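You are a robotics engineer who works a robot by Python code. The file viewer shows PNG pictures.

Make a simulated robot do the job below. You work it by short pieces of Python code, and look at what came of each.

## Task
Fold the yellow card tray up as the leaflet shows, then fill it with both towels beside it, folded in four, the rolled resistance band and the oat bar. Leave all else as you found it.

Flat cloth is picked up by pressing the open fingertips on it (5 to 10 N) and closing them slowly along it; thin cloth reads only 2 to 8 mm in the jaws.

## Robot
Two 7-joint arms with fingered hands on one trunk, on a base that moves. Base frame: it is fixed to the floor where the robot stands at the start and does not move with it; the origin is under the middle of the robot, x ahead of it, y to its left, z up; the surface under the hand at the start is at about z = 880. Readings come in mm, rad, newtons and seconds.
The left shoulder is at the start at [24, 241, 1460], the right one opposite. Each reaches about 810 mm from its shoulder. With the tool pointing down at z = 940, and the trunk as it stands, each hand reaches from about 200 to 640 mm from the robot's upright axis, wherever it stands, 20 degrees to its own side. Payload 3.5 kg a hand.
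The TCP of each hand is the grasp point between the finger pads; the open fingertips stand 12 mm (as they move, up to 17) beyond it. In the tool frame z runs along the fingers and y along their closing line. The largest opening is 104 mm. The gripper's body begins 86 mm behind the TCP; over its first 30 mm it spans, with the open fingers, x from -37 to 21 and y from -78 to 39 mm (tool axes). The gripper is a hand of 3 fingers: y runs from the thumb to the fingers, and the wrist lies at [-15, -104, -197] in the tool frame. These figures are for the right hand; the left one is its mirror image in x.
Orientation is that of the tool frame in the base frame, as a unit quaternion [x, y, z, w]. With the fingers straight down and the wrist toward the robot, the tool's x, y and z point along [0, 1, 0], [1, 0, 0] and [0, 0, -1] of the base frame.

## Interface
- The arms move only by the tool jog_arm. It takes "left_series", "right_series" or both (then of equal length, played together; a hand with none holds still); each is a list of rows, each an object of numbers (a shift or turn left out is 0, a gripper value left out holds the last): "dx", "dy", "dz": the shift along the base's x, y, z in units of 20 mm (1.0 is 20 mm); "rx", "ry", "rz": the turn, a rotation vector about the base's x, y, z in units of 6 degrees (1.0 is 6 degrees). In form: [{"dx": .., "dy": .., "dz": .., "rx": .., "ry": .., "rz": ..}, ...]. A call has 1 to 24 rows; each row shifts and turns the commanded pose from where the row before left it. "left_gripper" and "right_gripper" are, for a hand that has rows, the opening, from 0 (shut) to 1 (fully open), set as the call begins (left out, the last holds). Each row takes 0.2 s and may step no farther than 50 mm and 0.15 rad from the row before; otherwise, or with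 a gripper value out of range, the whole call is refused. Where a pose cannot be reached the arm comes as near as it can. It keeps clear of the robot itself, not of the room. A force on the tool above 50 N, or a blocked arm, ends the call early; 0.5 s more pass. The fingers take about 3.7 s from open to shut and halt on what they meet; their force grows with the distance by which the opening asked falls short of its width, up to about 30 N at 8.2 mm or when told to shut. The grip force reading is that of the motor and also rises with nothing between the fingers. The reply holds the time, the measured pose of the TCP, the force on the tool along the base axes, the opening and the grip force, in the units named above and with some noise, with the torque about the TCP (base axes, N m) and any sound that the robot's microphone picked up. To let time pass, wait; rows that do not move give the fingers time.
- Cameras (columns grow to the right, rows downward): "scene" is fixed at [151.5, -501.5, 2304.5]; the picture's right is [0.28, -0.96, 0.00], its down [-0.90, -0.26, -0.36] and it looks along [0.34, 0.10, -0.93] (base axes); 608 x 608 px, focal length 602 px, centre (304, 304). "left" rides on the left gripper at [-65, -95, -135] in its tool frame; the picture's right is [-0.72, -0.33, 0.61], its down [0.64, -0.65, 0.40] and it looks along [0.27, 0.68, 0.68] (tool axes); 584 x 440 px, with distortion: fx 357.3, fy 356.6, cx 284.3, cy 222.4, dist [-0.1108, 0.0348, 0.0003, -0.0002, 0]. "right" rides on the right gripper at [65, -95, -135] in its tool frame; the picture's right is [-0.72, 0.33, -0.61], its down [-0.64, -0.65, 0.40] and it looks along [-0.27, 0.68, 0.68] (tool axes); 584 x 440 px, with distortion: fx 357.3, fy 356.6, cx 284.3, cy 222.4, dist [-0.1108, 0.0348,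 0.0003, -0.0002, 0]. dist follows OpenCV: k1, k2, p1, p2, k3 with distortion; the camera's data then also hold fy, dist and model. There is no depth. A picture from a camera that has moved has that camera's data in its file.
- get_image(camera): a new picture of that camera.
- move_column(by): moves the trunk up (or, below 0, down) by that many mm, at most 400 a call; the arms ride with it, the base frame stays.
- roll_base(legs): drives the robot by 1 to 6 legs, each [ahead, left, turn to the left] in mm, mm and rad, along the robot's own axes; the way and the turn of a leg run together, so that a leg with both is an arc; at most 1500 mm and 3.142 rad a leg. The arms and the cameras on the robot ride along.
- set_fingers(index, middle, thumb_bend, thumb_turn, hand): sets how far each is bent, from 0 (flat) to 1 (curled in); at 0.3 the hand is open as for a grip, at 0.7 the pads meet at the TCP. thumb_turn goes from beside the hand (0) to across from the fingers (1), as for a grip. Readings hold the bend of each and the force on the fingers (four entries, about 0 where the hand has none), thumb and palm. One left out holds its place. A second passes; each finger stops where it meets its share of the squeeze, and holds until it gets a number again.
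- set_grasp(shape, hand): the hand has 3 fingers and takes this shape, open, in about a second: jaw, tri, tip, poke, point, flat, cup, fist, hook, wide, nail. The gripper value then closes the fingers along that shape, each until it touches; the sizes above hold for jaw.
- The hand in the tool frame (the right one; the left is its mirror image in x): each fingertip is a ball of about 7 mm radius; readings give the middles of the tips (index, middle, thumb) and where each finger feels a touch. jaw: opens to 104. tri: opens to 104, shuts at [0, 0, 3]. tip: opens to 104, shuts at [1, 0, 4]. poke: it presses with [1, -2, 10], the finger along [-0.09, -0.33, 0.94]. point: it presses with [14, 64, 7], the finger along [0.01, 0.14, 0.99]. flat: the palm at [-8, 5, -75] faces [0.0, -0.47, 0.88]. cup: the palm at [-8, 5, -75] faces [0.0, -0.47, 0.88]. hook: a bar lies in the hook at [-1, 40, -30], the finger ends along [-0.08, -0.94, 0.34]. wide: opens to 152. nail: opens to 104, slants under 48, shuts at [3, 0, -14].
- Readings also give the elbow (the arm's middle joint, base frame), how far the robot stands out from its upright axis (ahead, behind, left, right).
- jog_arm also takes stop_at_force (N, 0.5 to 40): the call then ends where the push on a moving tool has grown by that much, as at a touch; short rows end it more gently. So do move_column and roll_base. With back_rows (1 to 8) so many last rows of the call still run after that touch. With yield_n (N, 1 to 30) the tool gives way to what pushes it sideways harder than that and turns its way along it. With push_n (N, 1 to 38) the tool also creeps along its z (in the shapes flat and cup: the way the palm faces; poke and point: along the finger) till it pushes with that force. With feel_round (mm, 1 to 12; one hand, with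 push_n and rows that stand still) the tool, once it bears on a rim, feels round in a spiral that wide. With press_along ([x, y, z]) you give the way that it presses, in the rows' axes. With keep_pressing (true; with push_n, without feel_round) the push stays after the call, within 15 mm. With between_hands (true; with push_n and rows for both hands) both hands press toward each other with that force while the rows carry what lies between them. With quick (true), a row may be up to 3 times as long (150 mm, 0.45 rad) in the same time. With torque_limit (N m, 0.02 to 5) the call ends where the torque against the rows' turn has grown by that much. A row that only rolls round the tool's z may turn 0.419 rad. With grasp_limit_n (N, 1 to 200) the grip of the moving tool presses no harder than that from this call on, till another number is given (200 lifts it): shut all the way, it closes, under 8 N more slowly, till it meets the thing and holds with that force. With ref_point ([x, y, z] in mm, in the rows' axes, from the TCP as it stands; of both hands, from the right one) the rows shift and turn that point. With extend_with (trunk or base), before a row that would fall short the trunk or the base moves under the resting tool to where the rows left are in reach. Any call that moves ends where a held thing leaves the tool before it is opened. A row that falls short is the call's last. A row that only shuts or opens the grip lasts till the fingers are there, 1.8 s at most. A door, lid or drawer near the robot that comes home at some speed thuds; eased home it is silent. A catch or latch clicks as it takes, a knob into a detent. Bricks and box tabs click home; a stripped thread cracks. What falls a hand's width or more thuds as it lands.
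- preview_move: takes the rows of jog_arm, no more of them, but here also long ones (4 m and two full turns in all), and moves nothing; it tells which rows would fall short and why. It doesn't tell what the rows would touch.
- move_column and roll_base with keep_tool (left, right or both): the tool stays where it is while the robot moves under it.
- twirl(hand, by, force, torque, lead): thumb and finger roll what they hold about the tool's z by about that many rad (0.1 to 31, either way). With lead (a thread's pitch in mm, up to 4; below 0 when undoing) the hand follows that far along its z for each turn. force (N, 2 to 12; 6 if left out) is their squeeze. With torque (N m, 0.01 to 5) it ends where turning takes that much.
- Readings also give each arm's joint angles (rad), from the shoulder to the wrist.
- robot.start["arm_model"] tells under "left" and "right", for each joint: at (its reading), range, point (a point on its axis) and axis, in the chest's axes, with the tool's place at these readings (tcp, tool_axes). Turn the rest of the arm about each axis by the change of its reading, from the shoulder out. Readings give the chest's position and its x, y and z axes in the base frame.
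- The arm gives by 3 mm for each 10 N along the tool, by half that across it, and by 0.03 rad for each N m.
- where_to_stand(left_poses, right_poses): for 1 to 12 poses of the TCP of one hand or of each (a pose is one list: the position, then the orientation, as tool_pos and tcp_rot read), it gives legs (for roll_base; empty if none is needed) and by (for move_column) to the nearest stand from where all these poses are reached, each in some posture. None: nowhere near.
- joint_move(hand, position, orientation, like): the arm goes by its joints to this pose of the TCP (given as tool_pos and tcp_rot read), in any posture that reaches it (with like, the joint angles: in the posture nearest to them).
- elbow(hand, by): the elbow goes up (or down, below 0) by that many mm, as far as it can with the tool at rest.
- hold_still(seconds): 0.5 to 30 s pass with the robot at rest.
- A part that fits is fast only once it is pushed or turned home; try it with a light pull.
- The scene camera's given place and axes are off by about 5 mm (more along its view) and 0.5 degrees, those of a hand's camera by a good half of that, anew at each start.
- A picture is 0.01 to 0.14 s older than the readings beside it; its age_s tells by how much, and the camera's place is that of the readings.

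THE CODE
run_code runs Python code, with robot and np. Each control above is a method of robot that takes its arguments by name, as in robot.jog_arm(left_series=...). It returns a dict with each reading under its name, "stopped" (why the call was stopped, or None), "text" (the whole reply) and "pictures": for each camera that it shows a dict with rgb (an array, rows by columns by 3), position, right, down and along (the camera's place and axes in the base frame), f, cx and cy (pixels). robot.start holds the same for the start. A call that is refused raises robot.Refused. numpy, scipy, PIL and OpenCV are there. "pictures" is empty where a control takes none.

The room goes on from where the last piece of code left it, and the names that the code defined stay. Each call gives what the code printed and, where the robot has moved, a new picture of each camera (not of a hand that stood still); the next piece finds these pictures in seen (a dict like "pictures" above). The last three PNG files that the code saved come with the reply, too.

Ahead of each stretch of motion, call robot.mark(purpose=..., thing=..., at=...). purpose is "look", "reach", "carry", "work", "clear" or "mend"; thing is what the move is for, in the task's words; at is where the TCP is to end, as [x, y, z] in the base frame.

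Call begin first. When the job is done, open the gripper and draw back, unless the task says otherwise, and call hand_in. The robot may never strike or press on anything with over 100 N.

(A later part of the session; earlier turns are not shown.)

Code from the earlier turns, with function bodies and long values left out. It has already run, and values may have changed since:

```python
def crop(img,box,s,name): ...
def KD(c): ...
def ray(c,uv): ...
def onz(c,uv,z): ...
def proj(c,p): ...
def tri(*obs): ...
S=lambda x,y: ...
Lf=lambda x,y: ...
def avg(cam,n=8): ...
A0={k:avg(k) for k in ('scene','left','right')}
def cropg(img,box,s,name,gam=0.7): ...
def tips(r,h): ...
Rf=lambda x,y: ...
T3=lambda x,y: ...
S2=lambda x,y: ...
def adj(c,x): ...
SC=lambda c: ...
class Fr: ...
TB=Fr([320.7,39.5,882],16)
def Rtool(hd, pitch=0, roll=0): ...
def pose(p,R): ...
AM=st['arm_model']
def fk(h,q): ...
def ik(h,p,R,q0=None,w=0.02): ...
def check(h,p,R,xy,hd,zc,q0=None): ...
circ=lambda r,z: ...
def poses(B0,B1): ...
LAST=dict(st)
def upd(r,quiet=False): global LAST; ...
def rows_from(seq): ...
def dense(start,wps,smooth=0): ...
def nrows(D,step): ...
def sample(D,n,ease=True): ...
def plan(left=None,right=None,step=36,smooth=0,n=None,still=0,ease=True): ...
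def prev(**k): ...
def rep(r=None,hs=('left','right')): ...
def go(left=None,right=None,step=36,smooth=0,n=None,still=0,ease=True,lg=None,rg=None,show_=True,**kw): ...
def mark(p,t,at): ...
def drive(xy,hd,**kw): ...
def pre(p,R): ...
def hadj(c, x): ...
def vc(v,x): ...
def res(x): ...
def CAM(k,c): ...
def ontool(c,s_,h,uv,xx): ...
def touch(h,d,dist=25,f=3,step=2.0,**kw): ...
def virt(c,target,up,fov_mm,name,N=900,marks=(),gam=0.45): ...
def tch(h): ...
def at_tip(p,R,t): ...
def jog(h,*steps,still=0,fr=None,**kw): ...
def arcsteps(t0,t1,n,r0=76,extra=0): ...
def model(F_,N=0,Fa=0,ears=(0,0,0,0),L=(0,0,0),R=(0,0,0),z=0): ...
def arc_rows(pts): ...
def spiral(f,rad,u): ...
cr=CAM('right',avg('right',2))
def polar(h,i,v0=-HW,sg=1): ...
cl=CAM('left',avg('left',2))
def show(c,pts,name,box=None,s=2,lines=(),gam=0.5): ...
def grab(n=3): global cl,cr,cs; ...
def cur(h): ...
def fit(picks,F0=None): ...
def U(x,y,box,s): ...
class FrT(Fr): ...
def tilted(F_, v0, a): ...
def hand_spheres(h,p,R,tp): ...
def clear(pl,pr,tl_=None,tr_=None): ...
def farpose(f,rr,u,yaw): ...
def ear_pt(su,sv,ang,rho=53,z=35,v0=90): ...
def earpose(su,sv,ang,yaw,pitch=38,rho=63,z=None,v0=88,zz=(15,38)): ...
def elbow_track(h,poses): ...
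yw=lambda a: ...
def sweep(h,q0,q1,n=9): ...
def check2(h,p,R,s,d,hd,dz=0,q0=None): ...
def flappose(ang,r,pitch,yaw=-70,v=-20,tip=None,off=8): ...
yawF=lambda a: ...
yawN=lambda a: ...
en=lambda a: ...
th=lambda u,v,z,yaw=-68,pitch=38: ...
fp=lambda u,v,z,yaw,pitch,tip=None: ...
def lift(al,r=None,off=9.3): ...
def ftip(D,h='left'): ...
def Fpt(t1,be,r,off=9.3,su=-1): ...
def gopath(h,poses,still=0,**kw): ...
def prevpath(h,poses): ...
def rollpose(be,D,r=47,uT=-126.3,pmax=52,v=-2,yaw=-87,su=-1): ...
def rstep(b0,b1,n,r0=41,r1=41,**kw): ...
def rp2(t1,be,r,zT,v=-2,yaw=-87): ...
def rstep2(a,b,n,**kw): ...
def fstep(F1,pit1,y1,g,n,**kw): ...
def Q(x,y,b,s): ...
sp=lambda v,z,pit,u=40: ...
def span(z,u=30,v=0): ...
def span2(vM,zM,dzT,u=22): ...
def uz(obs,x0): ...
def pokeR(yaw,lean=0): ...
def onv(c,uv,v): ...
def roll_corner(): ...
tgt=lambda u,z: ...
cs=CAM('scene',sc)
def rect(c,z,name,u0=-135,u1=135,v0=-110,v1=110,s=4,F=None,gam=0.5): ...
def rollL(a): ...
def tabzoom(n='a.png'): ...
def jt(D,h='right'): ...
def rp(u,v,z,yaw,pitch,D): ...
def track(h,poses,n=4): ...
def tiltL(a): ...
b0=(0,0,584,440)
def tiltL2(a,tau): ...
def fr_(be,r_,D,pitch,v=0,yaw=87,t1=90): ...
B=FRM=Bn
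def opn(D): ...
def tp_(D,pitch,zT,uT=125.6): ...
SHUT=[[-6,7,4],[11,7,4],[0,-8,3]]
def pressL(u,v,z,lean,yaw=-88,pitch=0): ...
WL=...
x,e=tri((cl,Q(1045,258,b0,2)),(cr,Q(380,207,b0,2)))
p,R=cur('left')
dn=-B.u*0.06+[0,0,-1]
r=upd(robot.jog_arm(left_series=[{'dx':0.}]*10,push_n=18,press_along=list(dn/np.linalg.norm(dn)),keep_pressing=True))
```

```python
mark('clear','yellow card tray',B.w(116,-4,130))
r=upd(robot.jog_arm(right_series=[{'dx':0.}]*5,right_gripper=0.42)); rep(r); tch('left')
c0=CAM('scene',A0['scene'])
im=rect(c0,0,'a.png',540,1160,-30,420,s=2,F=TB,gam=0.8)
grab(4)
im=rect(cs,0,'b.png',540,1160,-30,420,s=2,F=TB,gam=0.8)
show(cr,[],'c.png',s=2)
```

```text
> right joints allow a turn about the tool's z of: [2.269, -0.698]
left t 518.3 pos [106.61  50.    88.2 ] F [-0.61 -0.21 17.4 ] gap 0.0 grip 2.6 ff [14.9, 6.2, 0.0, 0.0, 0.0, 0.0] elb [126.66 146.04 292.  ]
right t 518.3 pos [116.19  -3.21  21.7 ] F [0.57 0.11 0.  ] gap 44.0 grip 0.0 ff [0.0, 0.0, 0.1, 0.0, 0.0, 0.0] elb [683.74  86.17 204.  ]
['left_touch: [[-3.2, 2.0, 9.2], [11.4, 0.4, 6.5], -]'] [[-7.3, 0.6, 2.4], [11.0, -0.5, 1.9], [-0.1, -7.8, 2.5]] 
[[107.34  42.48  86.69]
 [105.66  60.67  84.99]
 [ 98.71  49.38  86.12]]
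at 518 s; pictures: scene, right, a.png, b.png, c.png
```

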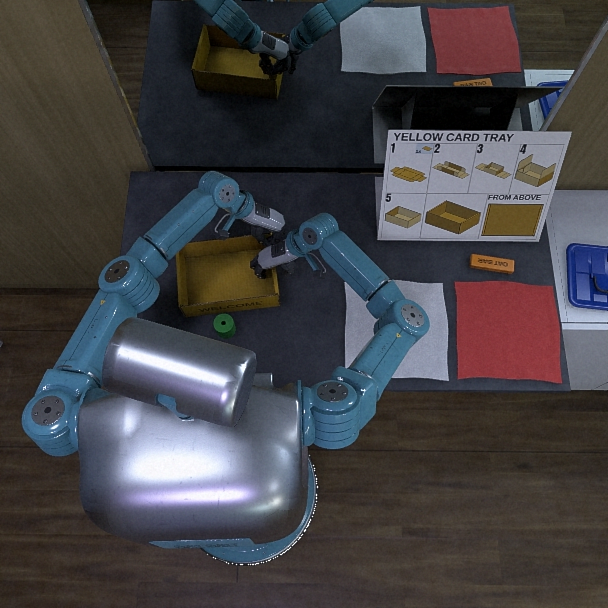

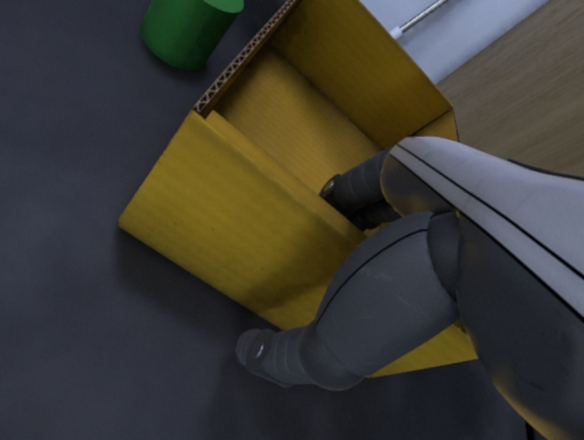

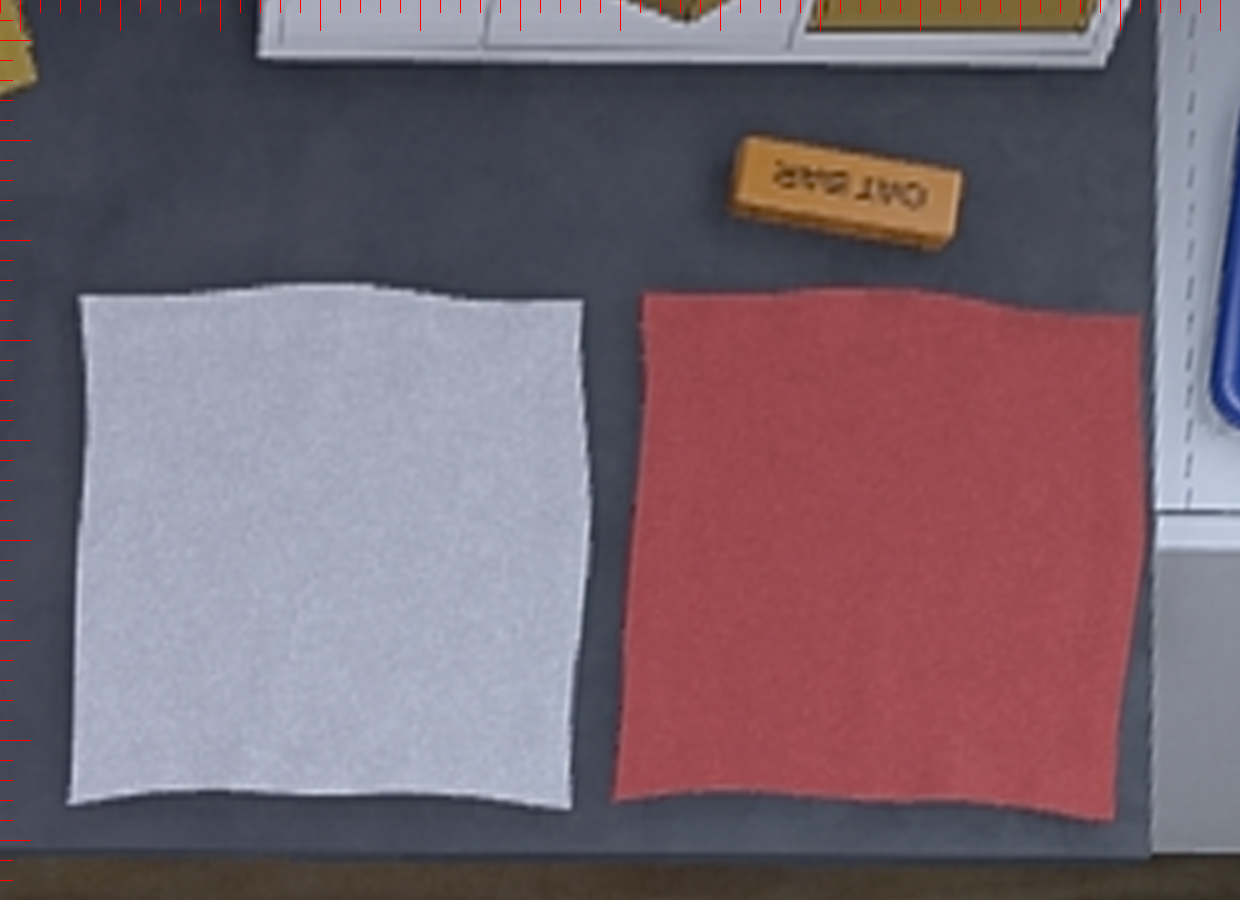

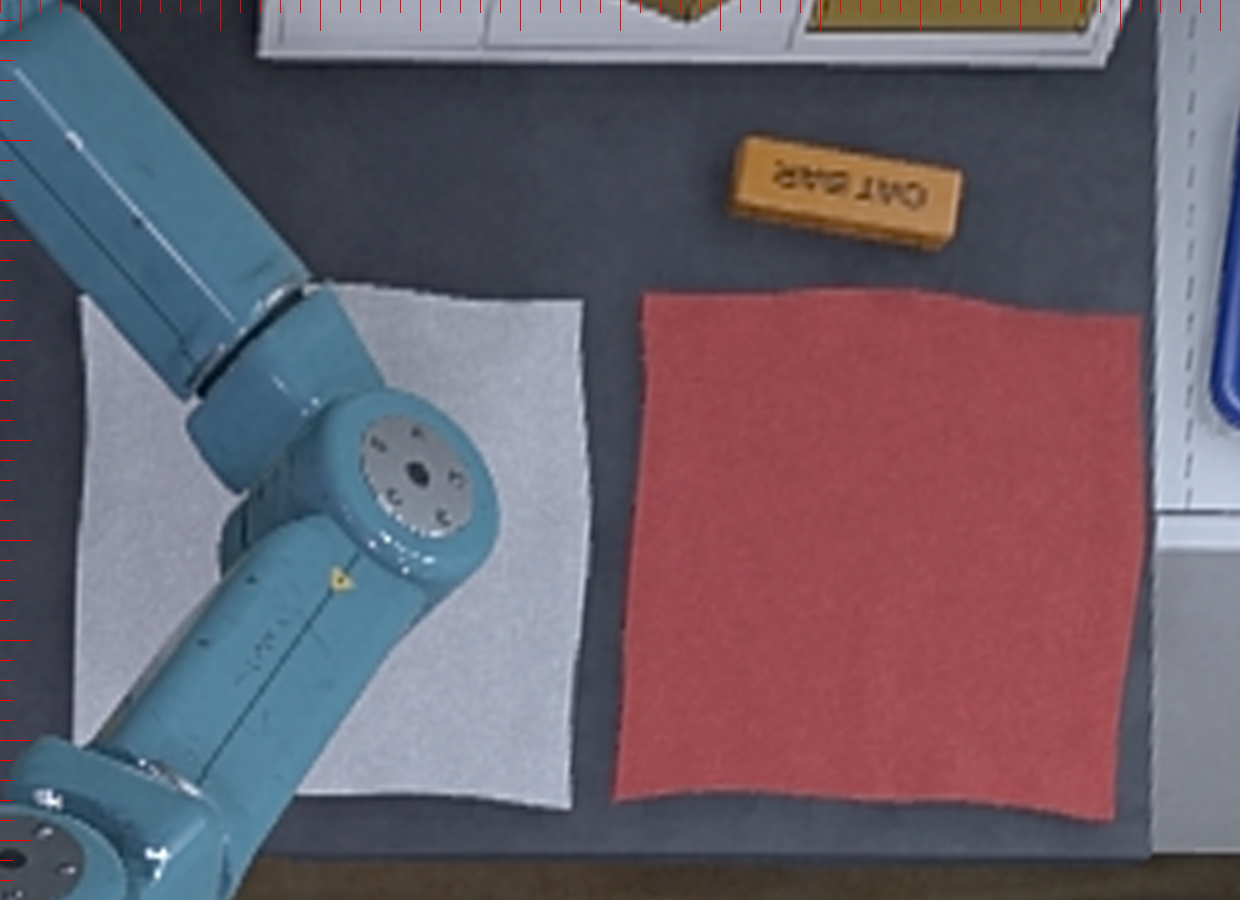

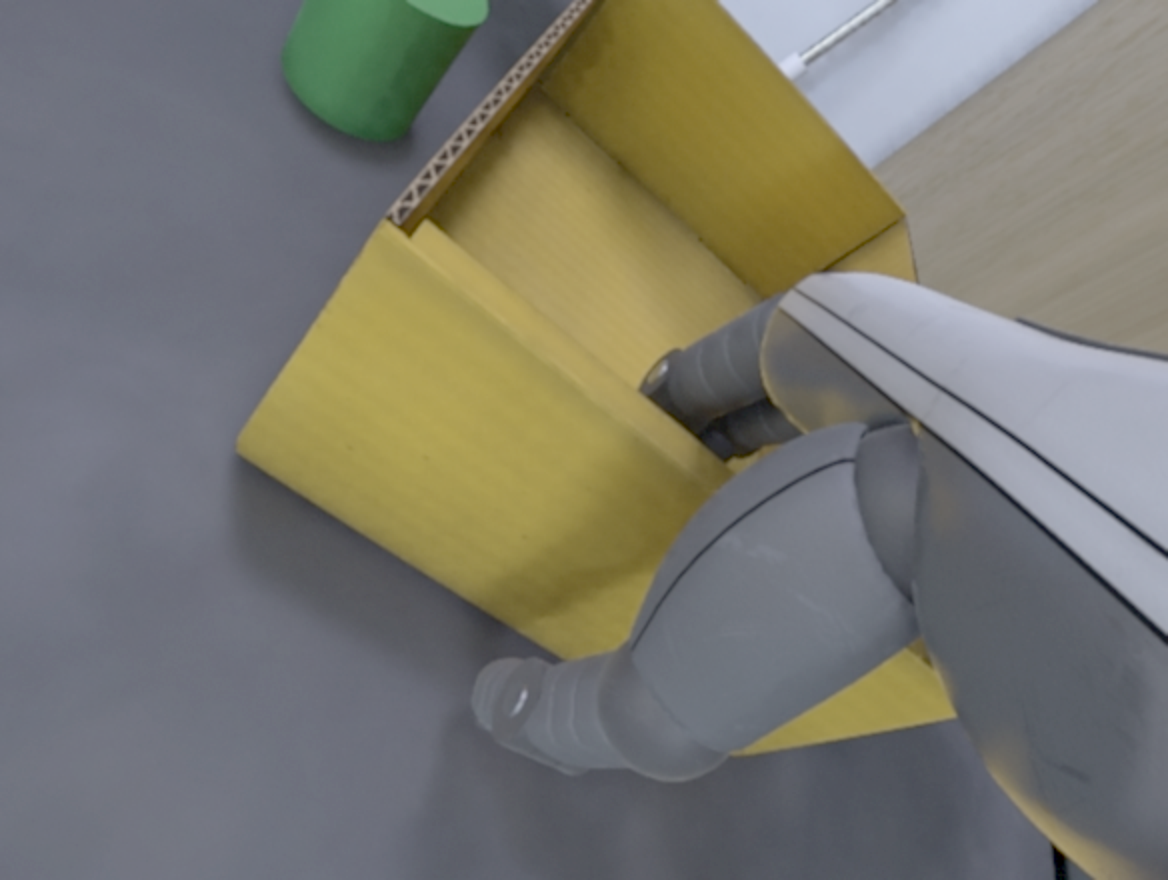

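```python
def tp(s,d,z,yaw=0,pitch=0,roll=0): return (TB.w(s,d,z),Rtool(16+yaw,pitch,roll))
for bd,dz in((-300,0),(-300,80),(-260,80),(-340,60)):
    print('base d',bd,'dz',dz)
    for h,s in(('left',595),):
        q=None
        for d,z,pt in((258,9,0),(150,125,25),(35,25,45)):
            q,e,a,pts=check2(h,*tp(s,d,z,0,pt),703,bd,16,dz,q)
            print(' ',h,d,z,pt,'q',q.round(2),round(e,1),round(a,1),'elb',TB.l(pts[3]).round(),'wr',TB.l(pts[5]).round(),'sh',TB.l(pts[1]).round())
print(LAST['stands out'],LAST['chest position'],LAST['trunk travel left (down, up)'],robot.start['stands out'],robot.start['chest position'])
print(np.array(AM['left']['range']).T)
```

```text
base d -300 dz 0
  left 258 9 0 q [ 0.56 -0.07 -0.32  1.62 -0.12 -1.46  0.31] 0.0 0.0 elb [492. -89.  97.] wr [580. 154. 206.] sh [ 463. -246.  355.]
  left 150 125 25 q [ 0.21  0.02 -0.53  2.4  -0.42 -1.5   0.36] 0.0 0.0 elb [ 471. -188.   57.] wr [580. -28. 260.] sh [ 463. -246.  355.]
  left 35 25 45 q [-0.18  0.53 -1.    2.27 -1.34 -1.12  1.38] 0.0 0.0 elb [ 332. -308.   88.] wr [ 580. -178.   91.] sh [ 463. -246.  355.]
base d -300 dz 80
  left 258 9 0 q [ 0.48 -0.08 -0.3   1.44 -0.16 -1.2   0.33] 0.0 0.0 elb [ 494. -110.  166.] wr [580. 154. 206.] sh [ 463. -246.  435.]
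  left 150 125 25 q [-0.01  0.01 -0.47  2.25 -0.47 -1.14  0.4 ] 0.0 0.0 elb [ 473. -253.  132.] wr [580. -28. 260.] sh [ 463. -246.  435.]
  left 35 25 45 q [-0.21  0.47 -0.96  1.97 -1.51 -1.02  1.67] 0.0 0.0 elb [ 347. -316.  163.] wr [ 580. -178.   91.] sh [ 463. -246.  435.]
base d -260 dz 80
  left 258 9 0 q [ 0.35 -0.05 -0.33  1.62 -0.18 -1.27  0.35] 0.0 0.0 elb [ 488. -105.  150.] wr [580. 154. 206.] sh [ 463. -206.  435.]
  left 150 125 25 q [-0.12  0.05 -0.53  2.36 -0.55 -1.15  0.44] 0.0 0.0 elb [ 462. -249.  135.] wr [580. -28. 260.] sh [ 463. -206.  435.]
  left 35 25 45 q [-0.26  0.51 -1.04  1.99 -1.59 -1.11  1.72] 0.0 0.0 elb [ 337. -291.  172.] wr [ 580. -178.   91.] sh [ 463. -206.  435.]
base d -340 dz 60
  left 258 9 0 q [ 0.63 -0.1  -0.27  1.28 -0.14 -1.19  0.31] 0.0 0.0 elb [ 500. -112.  169.] wr [580. 154. 206.] sh [ 463. -286.  415.]
  left 150 125 25 q [ 0.15 -0.02 -0.43  2.17 -0.4  -1.2   0.36] 0.0 0.0 elb [ 481. -246.  115.] wr [580. -28. 260.] sh [ 463. -286.  415.]
  left 35 25 45 q [-0.18  0.42 -0.86  2.01 -1.39 -0.92  1.54] 0.0 0.0 elb [ 360. -346.  136.] wr [ 580. -178.   91.] sh [ 463. -286.  415.]
[610.0, 240.0, 300.0, 480.0] [252.0, -278.9, 1238.7] [-332.0, 422.0] [480.0, 240.0, 400.0, 440.0] [4.0, -0.0, 1460.7]
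[[-1.15 -0.4  -2.57  0.03 -2.86 -2.01 -3.  ]
 [ 2.97  2.57  2.57  2.51  2.86  2.01  3.  ]]
at 518 s; pictures: none, as the robot has not moved
```

```python
pl=np.array(LAST['left_tool_pos']); Rl=cur('left')[1]; pr,Rr=cur('right')
WL=[(pl+[0,0,14],Rl),(pl+[0,0,40]-25*B.u+5*B.v,Rl),tp(270,360,155,-45,0),tp(178,340,150,0,0)]
WR=[(pr+[0,0,30],Rr),(pr+[0,0,85],Rr),tp(410,305,140,65,0),tp(398,345,150,0,0)]
pl_=plan(left=WL,right=WR,smooth=2); print(len(pl_['left_series']))
Dl=sample(dense(cur('left'),WL,2),16,True); Dr=sample(dense(cur('right'),WR,2),16,True)
OP=[[6,25,4],[-11,25,4],[0,-25,3]]
print([clear(a,b,SHUT,OP)[0] for a,b in zip(Dl,Dr)])
print([TB.l(b[0]).round().tolist() for b in Dr[::2]])
track('left',WL); track('right',WR); prev(left=WL,right=WR,smooth=2)
```

```text
20
[np.float64(5.7), np.float64(5.3), np.float64(15.2), np.float64(21.1), np.float64(19.0), np.float64(19.8), np.float64(26.2), np.float64(38.0), np.float64(54.6), np.float64(66.4), np.float64(79.5), np.float64(95.8), np.float64(93.8), np.float64(78.3), np.float64(64.1), np.float64(51.5), np.float64(46.1)]
[[405.0, 286.0, 22.0], [405.0, 286.0, 82.0], [407.0, 293.0, 119.0], [409.0, 303.0, 137.0], [408.0, 312.0, 142.0], [405.0, 321.0, 144.0], [403.0, 330.0, 146.0], [400.0, 338.0, 148.0], [398.0, 345.0, 150.0]]
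[106.61  50.   102.2 ] q [ 1.44 -0.2  -1.2   0.63  1.59 -1.26 -0.76] err 0.0 0.0 elb [124.13 146.38 299.14] wr [293.83 368.86 301.04]
[ 81.61  55.   128.2 ] q [ 1.47 -0.1  -1.18  0.76  1.61 -1.31 -0.71] err 0.0 0.0 elb [ 95.08 153.8  305.18] wr [268.56 372.27 327.03]
[-13.54  79.25 155.  ] q [ 1.42  0.35 -1.22  1.52  1.13 -1.19  0.3 ] err 0.0 0.0 elb [-40.24 142.57 292.31] wr [185.42 296.8  352.22]
[-106.62   65.13  150.  ] q [ 1.37  0.51 -1.22  1.85  0.76 -1.59  1.16] err 0.0 0.0 elb [-84.52 122.37 281.67] wr [162.85 235.54 347.24]
[116.19  -3.21  51.7 ] q [ 1.03  0.66 -0.97  1.61  1.56 -1.29 -0.85] err 0.0 0.0 elb [687.07  89.91 216.14] wr [510.42 304.61 248.02]
[116.19  -3.21 106.7 ] q [ 1.12  0.67 -0.94  1.66  1.61 -1.37 -0.76] err 0.0 0.0 elb [690.14 100.21 237.91] wr [510.43 304.61 303.02]
[122.69  15.49 140.  ] q [ 1.15  0.74 -0.91  1.82  1.38 -1.29 -0.2 ] err 0.0 0.0 elb [706.21  93.91 250.02] wr [511.14 274.58 337.27]
[113.26  56.17 150.  ] q [ 1.18  0.5  -0.97  1.9   0.63 -1.72  1.04] err 0.0 0.0 elb [644.51 127.04 238.26] wr [413.12 240.52 347.28]
preview 20 every row is in reach
left fingertips at the last pose, as now bent (base frame): [[699.0, -42.0, 1030.0], [693.0, -25.0, 1030.0], [688.0, -37.0, 1031.0]]
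right fingertips at the last pose, as now bent (base frame): [[787.0, -234.0, 1028.0], [793.0, -250.0, 1028.0], [734.0, -256.0, 1029.0]]
at 518 s; pictures: scene
```

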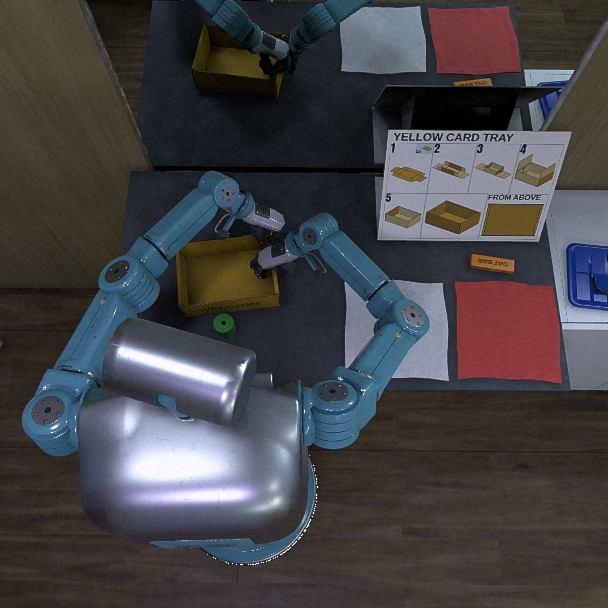

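```python
mark('clear','yellow card tray',WR[-1][0])
r=go(left=WL,right=WR,smooth=2,lg=0.23,rg=0.34)
if not r['stopped']:
    mark('reach','white towel',TB.w(811,205,150))
    r=drive(TB.w(703,-340,0),16); rep(r)
    print(TB.l(LAST['left_tool_pos']),TB.l(LAST['right_tool_pos']),LAST['chest position'],LAST['left_joint angles'],LAST['right_joint angles'])
grab(4); show(cs,[],'a.png',box=(150,210,330,345),s=6)
```

```text
> left joints allow a turn about the tool's z of: [2.443, -2.269]
  > right joints allow a turn about the tool's z of: [2.443, -2.618]
left t 523.1 pos [-109.28   65.98  150.3 ] F [-0.26 -0.12 -0.2 ] gap 34.7 grip 0.0 ff [0.0, 0.0, 0.1, 0.0, 0.1, 0.0] elb [-95.33 126.48 326.  ]
right t 523.1 pos [113.33  56.63 149.6 ] F [ 0.   0.  -0.2] gap 35.0 grip 0.1 ff [0.0, 0.0, 0.0, 0.0, 0.0, 0.0] elb [649.3  129.34 245.  ]
base [192.5, -736.0, 0.285] [ 710.12 -336.99    0.  ] None
left t 526.2 pos [ 315.59 -110.03  150.4 ] F [-0.12  0.26  0.3 ] gap 34.7 grip 0.0 ff [0.0, 0.1, 0.1, 0.0, 0.0, 0.0] elb [334.88 -16.65 326.  ]
right t 526.2 pos [ 537.6 -124.9  149.9] F [-0.03 -0.09  0.3 ] gap 35.0 grip 0.2 ff [0.0, 0.0, 0.0, 0.1, 0.0, 0.0] elb [1078.95  -30.27  245.  ]
[610.46 191.97 150.4 ] [832.97 191.21 149.9 ] [224.8, -728.1, 1239.1] [1.553, 0.553, -1.445, 1.855, 0.88, -1.461, 1.271] [1.203, 0.522, -1.009, 1.904, 0.654, -1.703, 1.061]
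at 526 s; pictures: scene, right, left, a.png
```

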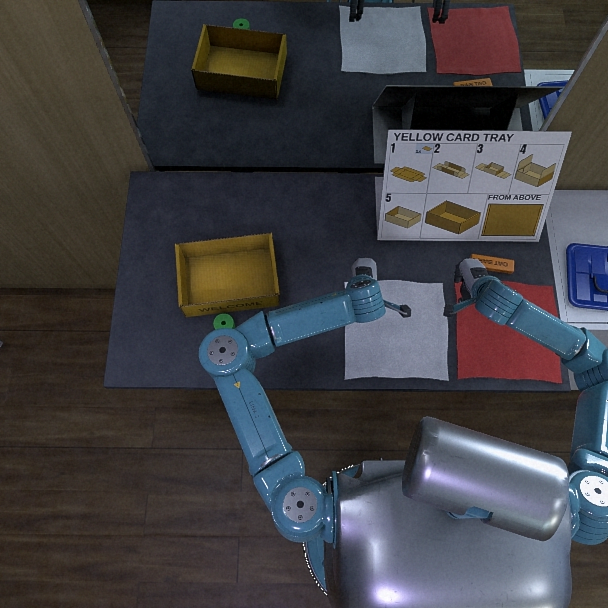

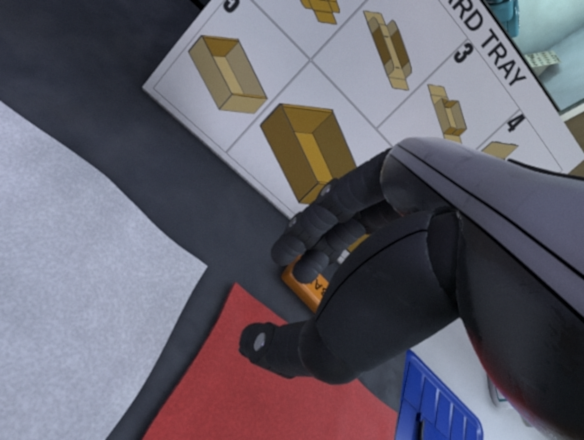

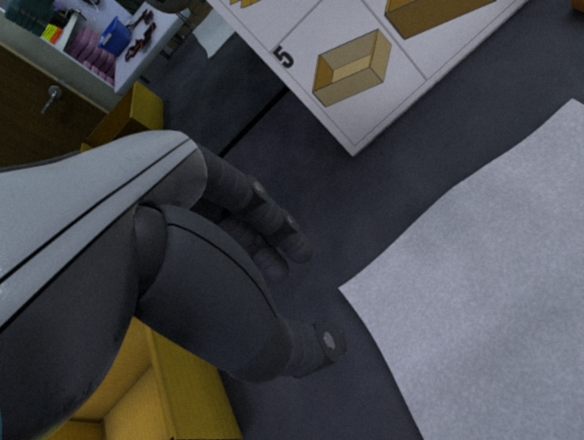

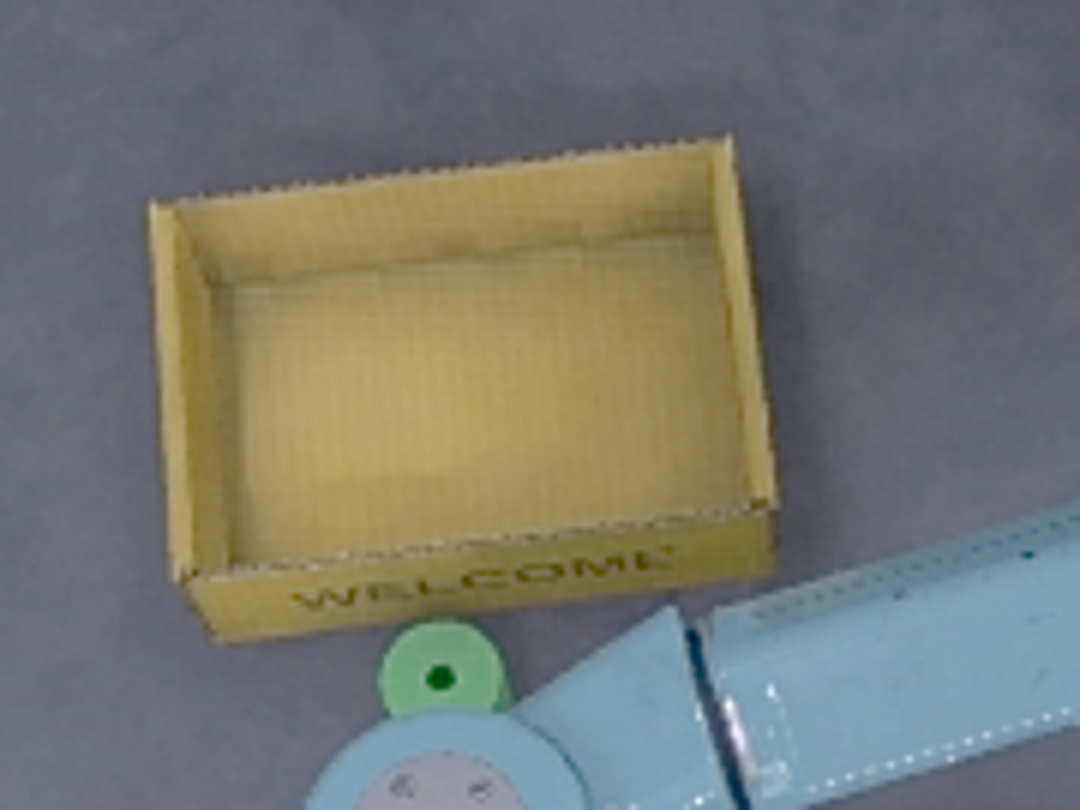

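```python
FRM=TB
b6=(150,210,330,345)
Bn=fit([(cs,(-118.3,84.2,78.3),Q(150,201,b6,6),1),(cs,(-118.3,-84.2,78.3),Q(171,582,b6,6),1),(cs,(118.3,84.2,78.3),Q(733,133,b6,6),1),(cs,(118.3,-84.2,78.3),Q(778,510,b6,6),1),(cs,(-117.5,-84,-1.5),Q(213,645,b6,6),1),(cs,(117.5,-84,-1.5),Q(776,575,b6,6),1)]); B=Bn
print('L corner',TB.l(onz(cl,(338,288),883)),TB.l(onz(cl,(574,98),883)),'R corner',TB.l(onz(cr,(207,266),883)),'red',TB.l(onz(cr,(235,282),883)))
def arc(s,d0,d1,z1=24,p1=38,H=118,n=8):
    out=[]
    for t in np.linspace(0,1,n+1)[1:]:
        a=np.pi*t; out.append(tp(s,d0+(d1-d0)*(1-np.cos(a))/2,10+(z1-10)*t+(H-17)*np.sin(a)**0.8,0,1+(p1-1)*t**1.2))
    return out
WL=[tp(597,243,9,0,1.2)]+arc(597,243,45); WR=[tp(814,241,9,0,1.2)]+arc(814,241,45)
track('left',WL[::2]); track('right',WR[::2])
print(robot.preview_move(left_series=rows_from([cur('left')]+WL),right_series=rows_from([cur('right')]+WR))['text'])
```

```text
fit [288.4  274.69   0.  ] 23.33 res [ 0.58 -0.39  0.96 -0.27 -1.15  0.11 -0.96 -0.05  0.37  0.13  0.19  0.59]
L corner [578.06 272.43   1.  ] [831.91 267.82   1.  ] R corner [829.67 269.9    1.  ] red [861.06 274.44   1.  ]
[302.03 -70.82   9.  ] q [ 1.33  0.47 -1.57  1.52  0.63 -1.13  1.27] err 0.0 0.0 elb [356.49 -21.82 259.65] wr [581.84 134.4  204.02]
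[298.33 -99.58  90.04] q [ 1.42  0.59 -1.53  1.86  0.57 -1.33  1.38] err 0.0 0.0 elb [325.72 -28.22 288.25] wr [581.84  83.05 270.81]
[ 289.39 -169.01  118.  ] q [ 1.39  0.67 -1.57  2.24  0.34 -1.57  1.57] err 0.0 0.0 elb [303.71 -43.3  283.42] wr [581.84 -13.87 275.81]
[ 280.46 -238.45   97.04] q [ 1.22  0.65 -1.75  2.46 -0.12 -1.82  1.68] err 1.7 0.2 elb [308.6  -57.9  238.44] wr [ 583.5  -107.91  223.82]
[ 276.75 -267.2    24.  ] q [ 1.03  0.59 -2.04  2.29 -0.63 -1.85  1.84] err 0.0 0.0 elb [322.08 -82.84 186.15] wr [ 581.85 -158.77  115.14]
[ 517.   -100.51    9.  ] q [ 1.04  0.41 -1.15  1.53  0.43 -1.29  1.03] err 0.0 0.0 elb [1046.69  -43.31  194.49] wr [829.08 132.36 204.04]
[ 513.34 -128.98   90.04] q [ 1.08  0.5  -1.12  1.86  0.39 -1.5   1.11] err 0.0 0.0 elb [1071.87  -44.23  210.84] wr [829.08  81.3  270.83]
[ 504.49 -197.71  118.  ] q [ 1.01  0.58 -1.17  2.24  0.18 -1.69  1.26] err 0.0 0.0 elb [1093.7   -64.31  199.4 ] wr [829.08 -14.92 275.81]
[ 495.64 -266.44   97.04] q [ 0.85  0.62 -1.4   2.46 -0.28 -1.79  1.37] err 0.0 0.0 elb [1102.69  -98.47  167.15] wr [ 829.08 -109.43  224.73]
[ 491.98 -294.91   24.  ] q [ 0.68  0.64 -1.68  2.28 -0.79 -1.68  1.59] err 0.0 0.0 elb [1107.54 -141.56  136.45] wr [ 829.07 -158.82  115.1 ]
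every row is in reach
left fingertips at the last pose, as now bent (base frame): [[551.0, -522.0, 918.0], [546.0, -506.0, 918.0], [511.0, -527.0, 888.0]]
right fingertips at the last pose, as now bent (base frame): [[608.0, -719.0, 918.0], [612.0, -735.0, 918.0], [570.0, -736.0, 888.0]]
at 526 s; pictures: scene
```

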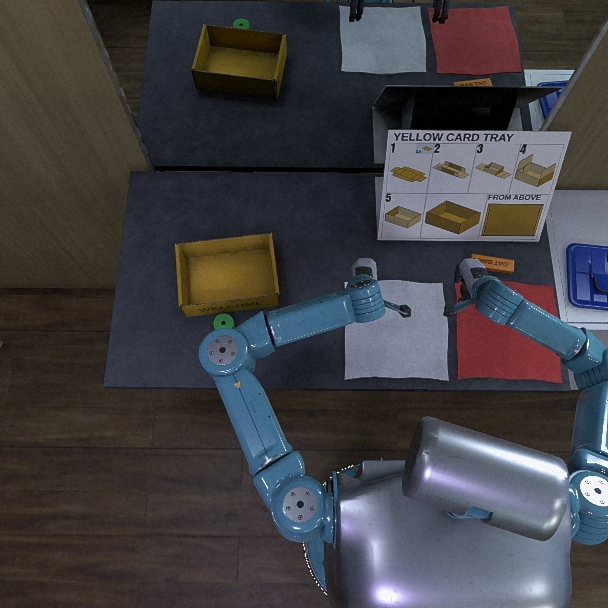

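```python
def tch2():
    for h in('left','right'): print(h,[a for a in LAST['text'].split('\n') if a.startswith(h+'_touch')],TB.l(tips(LAST,h)).round(1).tolist())
mark('reach','white towel',TB.w(813,241,12))
r=go(left=[tp(597,240,50,0,1.2),tp(596,243,14,0,1.2)],right=[tp(815,238,50,0,1.2),tp(813,241,14,0,1.2)],smooth=2,step=28)
S=[{'dx':0.}]
r=upd(robot.jog_arm(left_series=S*6,right_series=S*6,push_n=7)); rep(r); tch2()
grab(2); show(cl,[],'a.png',box=(200,150,460,400),s=3)
r=upd(robot.jog_arm(left_series=S*14,right_series=S*14,push_n=7,left_gripper=0,right_gripper=0,grasp_limit_n=7.5)); rep(r); tch2()
grab(2); show(cl,[],'b.png',box=(200,150,460,400),s=3); show(cr,[],'c.png',box=(124,150,384,400),s=3)
```

```text
> left joints allow a turn about the tool's z of: [1.745, -1.571]
  > right joints allow a turn about the tool's z of: [1.571, -1.745]
left t 527.9 pos [596.01 243.14  14.1 ] F [ 0.16 -0.15  0.2 ] gap 34.7 grip 0.0 ff [0.0, 0.1, 0.1, 0.0, 0.0, 0.0] elb [355.07 -22.44 261.  ]
right t 527.9 pos [812.51 241.39  13.7 ] F [ 0.41 -0.01  0.8 ] gap 35.0 grip 0.0 ff [0.0, 0.0, 0.0, 0.1, 0.0, 0.0] elb [1044.05  -43.15  194.  ]
  > left joints allow a turn about the tool's z of: [1.745, -1.571]
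  > right joints allow a turn about the tool's z of: [1.571, -1.745]
left t 529.6 pos [596.31 242.74  11.9 ] F [-0.6   0.07  7.3 ] gap 33.6 grip 0.1 ff [0.1, 0.0, 0.1, 0.0, 0.0, 0.1] elb [356.03 -22.72 259.  ]
right t 529.6 pos [812.81 240.99  12.5 ] F [ 0.59 -0.48  7.6 ] gap 33.9 grip 0.0 ff [0.1, 0.0, 0.0, 0.1, 0.0, 0.0] elb [1043.78  -44.11  193.  ]
left [] [[602.3, 266.7, 9.3], [584.6, 266.9, 9.1], [595.2, 217.8, 7.3]]
right [] [[806.2, 265.2, 8.6], [824.7, 266.4, 8.0], [811.8, 216.3, 8.4]]
  > left joints allow a turn about the tool's z of: [1.745, -1.571]
  > right joints allow a turn about the tool's z of: [1.571, -1.745]
left t 534.4 pos [596.66 242.53  11.9 ] F [-0.   -0.73  6.9 ] gap 0.0 grip 7.3 ff [0.0, 0.1, 0.0, 0.1, 0.0, 0.1] elb [356.03 -22.72 259.  ]
right t 534.4 pos [812.62 241.05  13.2 ] F [-0.11  0.34  7.  ] gap 0.0 grip 7.3 ff [0.1, 0.0, 0.0, 0.0, 0.0, 0.1] elb [1043.78  -44.11  193.  ]
left [] [[603.7, 246.6, 8.4], [585.5, 244.7, 7.5], [596.9, 231.0, 7.7]]
right [] [[805.5, 244.9, 9.0], [823.4, 244.2, 9.4], [812.3, 231.8, 8.6]]
at 534 s; pictures: scene, right, left, a.png, b.png, c.png
```

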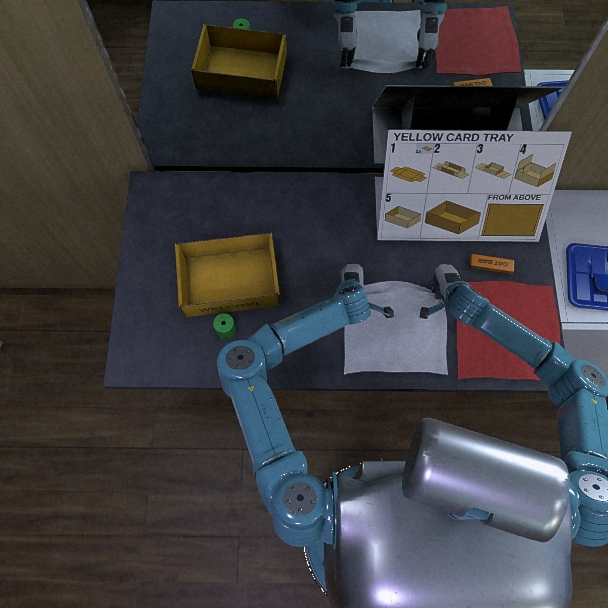

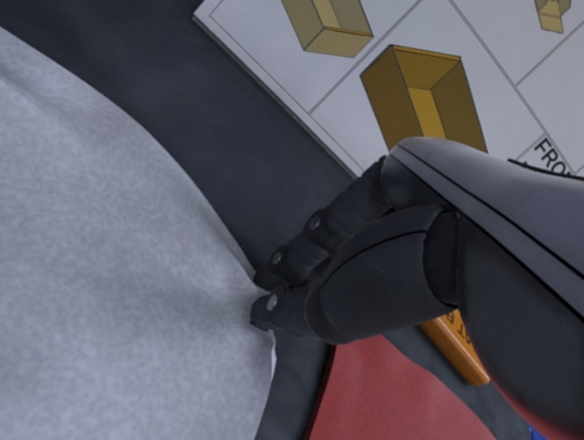

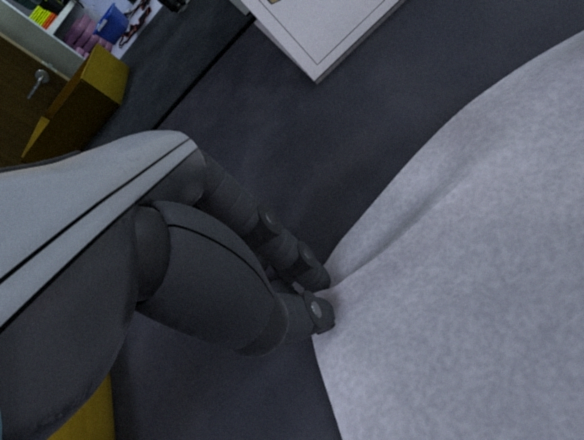

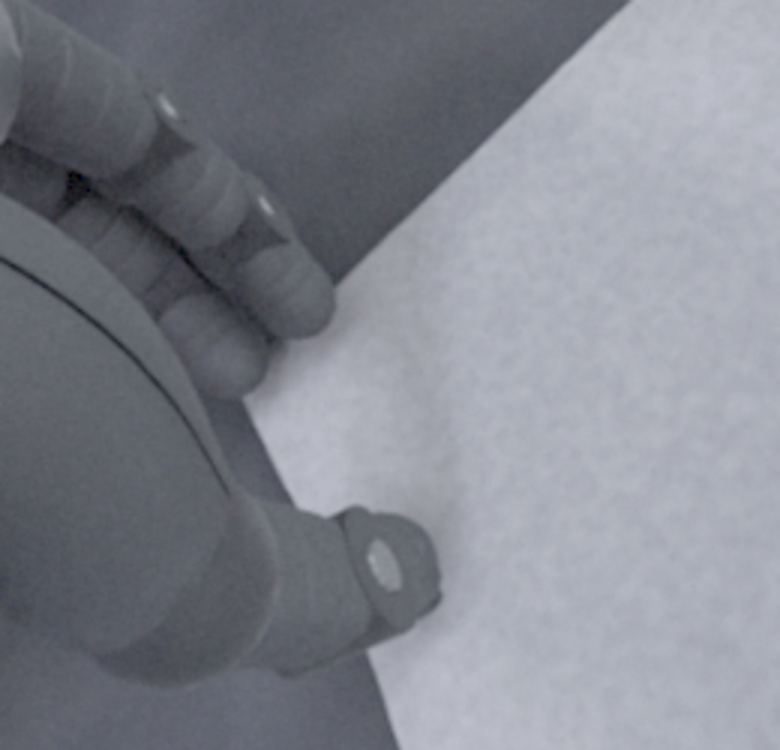

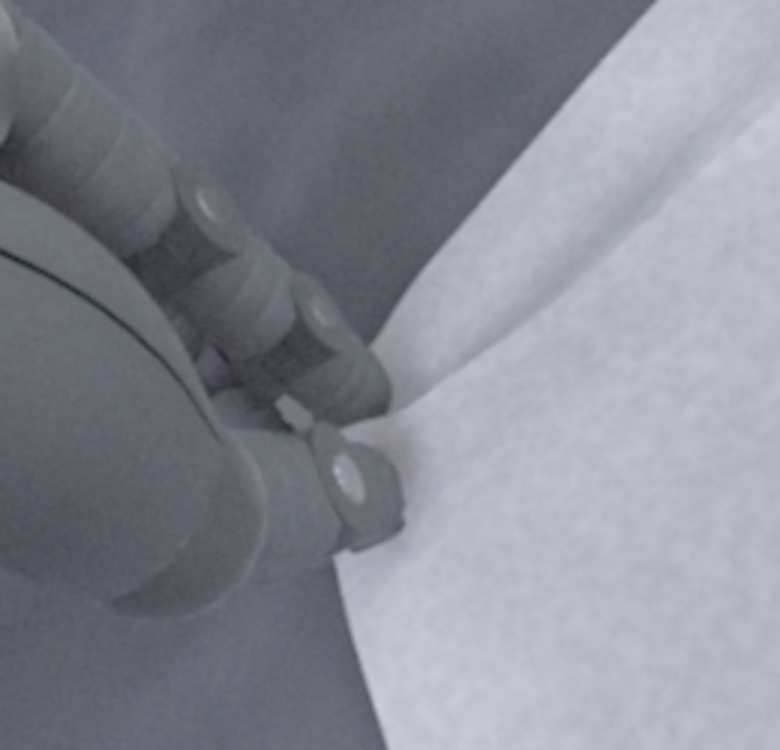

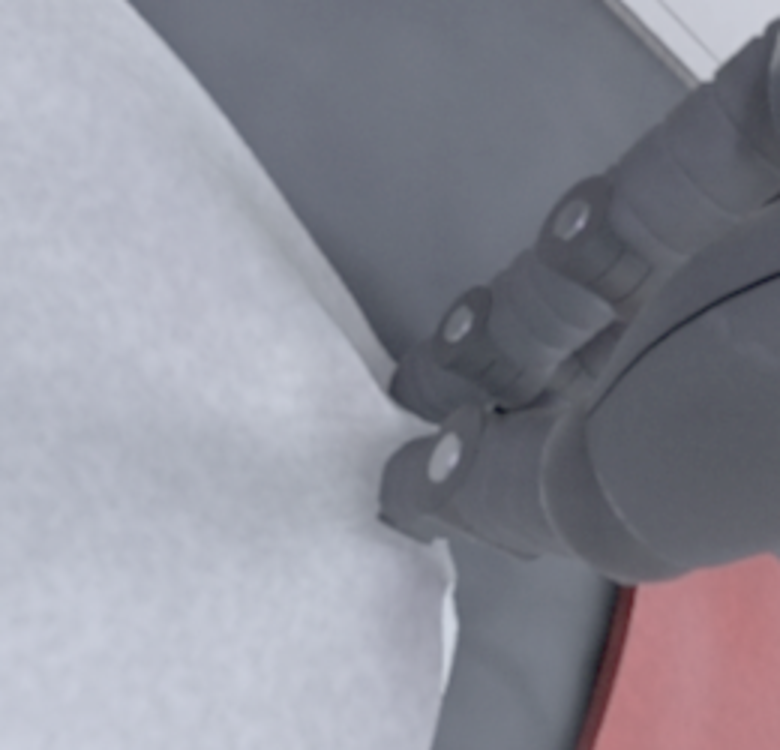

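```python
mark('work','white towel: first fold',TB.w(813,66,24))
def both(L_,R_,**k): return go(left=L_,right=R_,**k)
path=[(240,30,2),(222,62,6),(192,88,13),(155,98,20)]
r=both([tp(595,d,z,0,p_) for d,z,p_ in path],[tp(814,d-2,z,0,p_) for d,z,p_ in path],smooth=2,n=10,lg=0,rg=0,grasp_limit_n=15)
grab(3); im=rect(cs,0,'a.png',540,900,-30,330,s=3,F=TB,gam=0.8); show(cs,[],'b.png',box=(310,0,470,90),s=6)
```

```text
> left joints allow a turn about the tool's z of: [1.222, -1.396]
  > right joints allow a turn about the tool's z of: [0.524, -4.538]
left t 536.9 pos [594.89 155.45  97.4 ] F [ 1.79  0.42 -0.1 ] gap 0.0 grip 15.2 ff [0.0, 0.1, 0.0, 0.0, 0.0, 0.0] elb [303.4  -50.27 265.  ]
right t 536.9 pos [814.85 153.03  98.2 ] F [-0.93  1.1  -0.2 ] gap 0.0 grip 15.4 ff [0.1, 0.0, 0.0, 0.1, 0.0, 0.0] elb [1093.88  -76.17  185.  ]
at 537 s; pictures: scene, right, left, a.png, b.png
```

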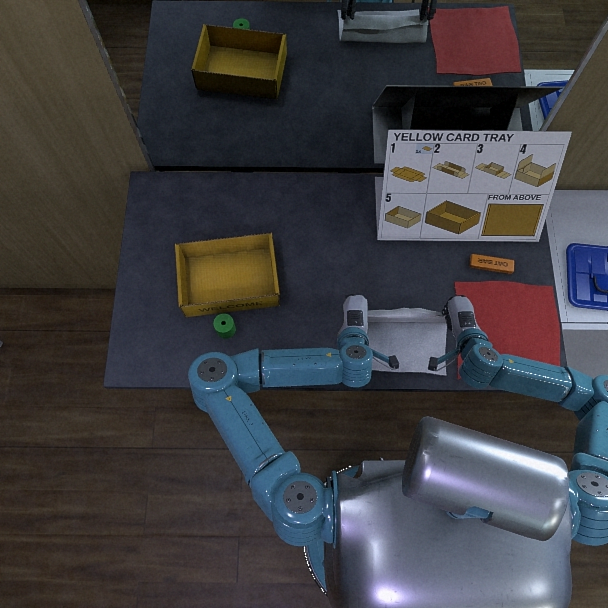

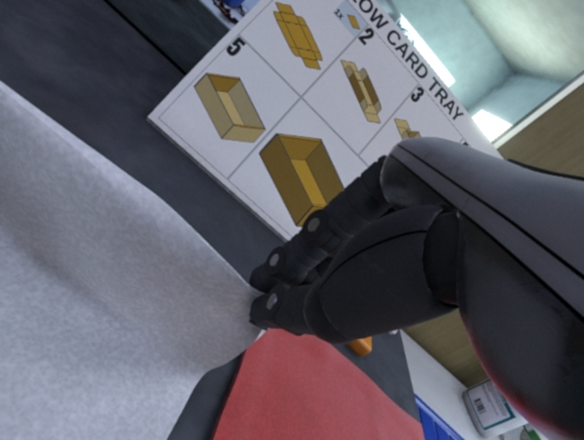

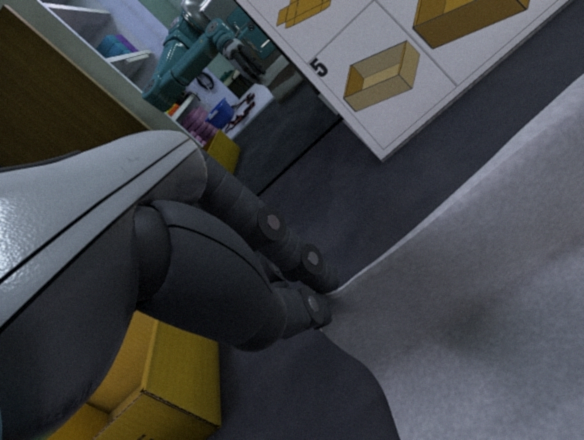

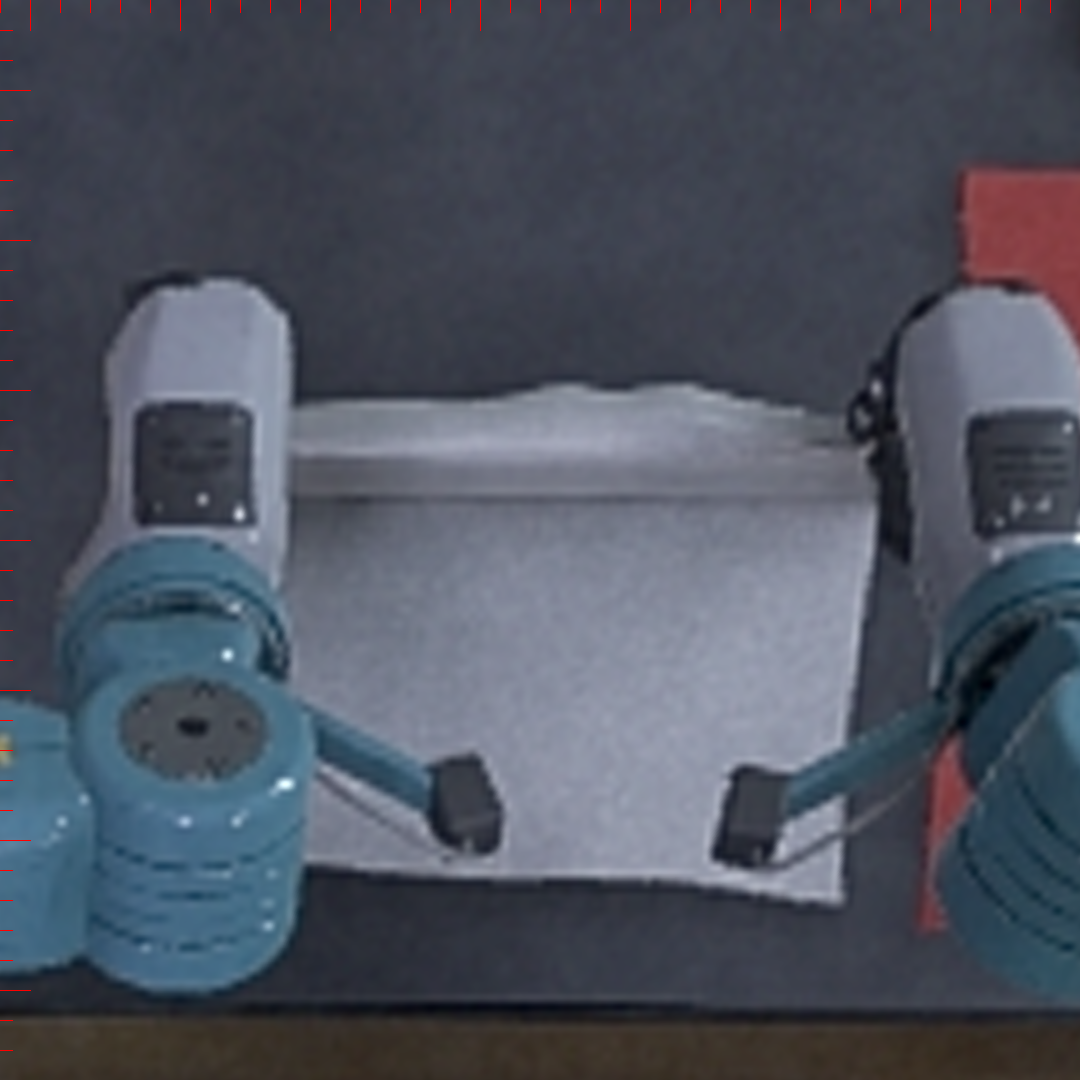

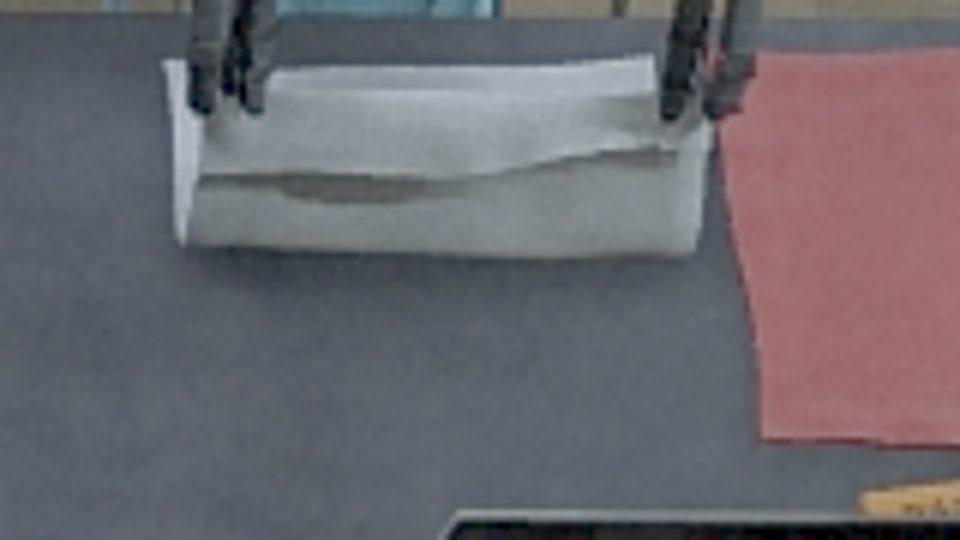

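```python
path=[(170,135,18),(205,195,14),(240,248,10)]
WL=[tp(595,d,z,0,p_) for d,z,p_ in path]; WR=[tp(814,d,z+8*(i+1)/3,0,p_) for i,(d,z,p_) in enumerate(path)]
prev(left=WL,right=WR,smooth=2)
mark('work','white towel: first fold',WR[-1][0])
r=both(WL,WR,smooth=2,n=11,still=2)
grab(3); show(cs,[],'a.png',box=(320,230,490,390),s=6); show(cs,[],'b.png',box=(310,0,470,90),s=6)
```

```text
preview 6 every row is in reach
left fingertips at the last pose, as now bent (base frame): [[719.0, -476.0, 1127.0], [713.0, -454.0, 1126.0], [706.0, -468.0, 1125.0]]
right fingertips at the last pose, as now bent (base frame): [[776.0, -667.0, 1135.0], [781.0, -686.0, 1135.0], [767.0, -678.0, 1133.0]]
  > left joints allow a turn about the tool's z of: [2.269, -2.094]
  > right joints allow a turn about the tool's z of: [1.92, -2.269]
left t 540.1 pos [595.12 240.06 248.  ] F [ 0.81 -0.44 -0.6 ] gap 0.0 grip 15.0 ff [0.0, 0.1, 0.0, 0.0, 0.0, 0.0] elb [334.2  -15.41 358.  ]
right t 540.1 pos [813.64 239.51 256.7 ] F [-0.25  0.59 -0.8 ] gap 0.0 grip 14.8 ff [0.0, 0.0, 0.0, 0.0, 0.0, 0.0] elb [1042.3    -2.08  285.  ]
at 540 s; pictures: scene, right, left, a.png, b.png
```

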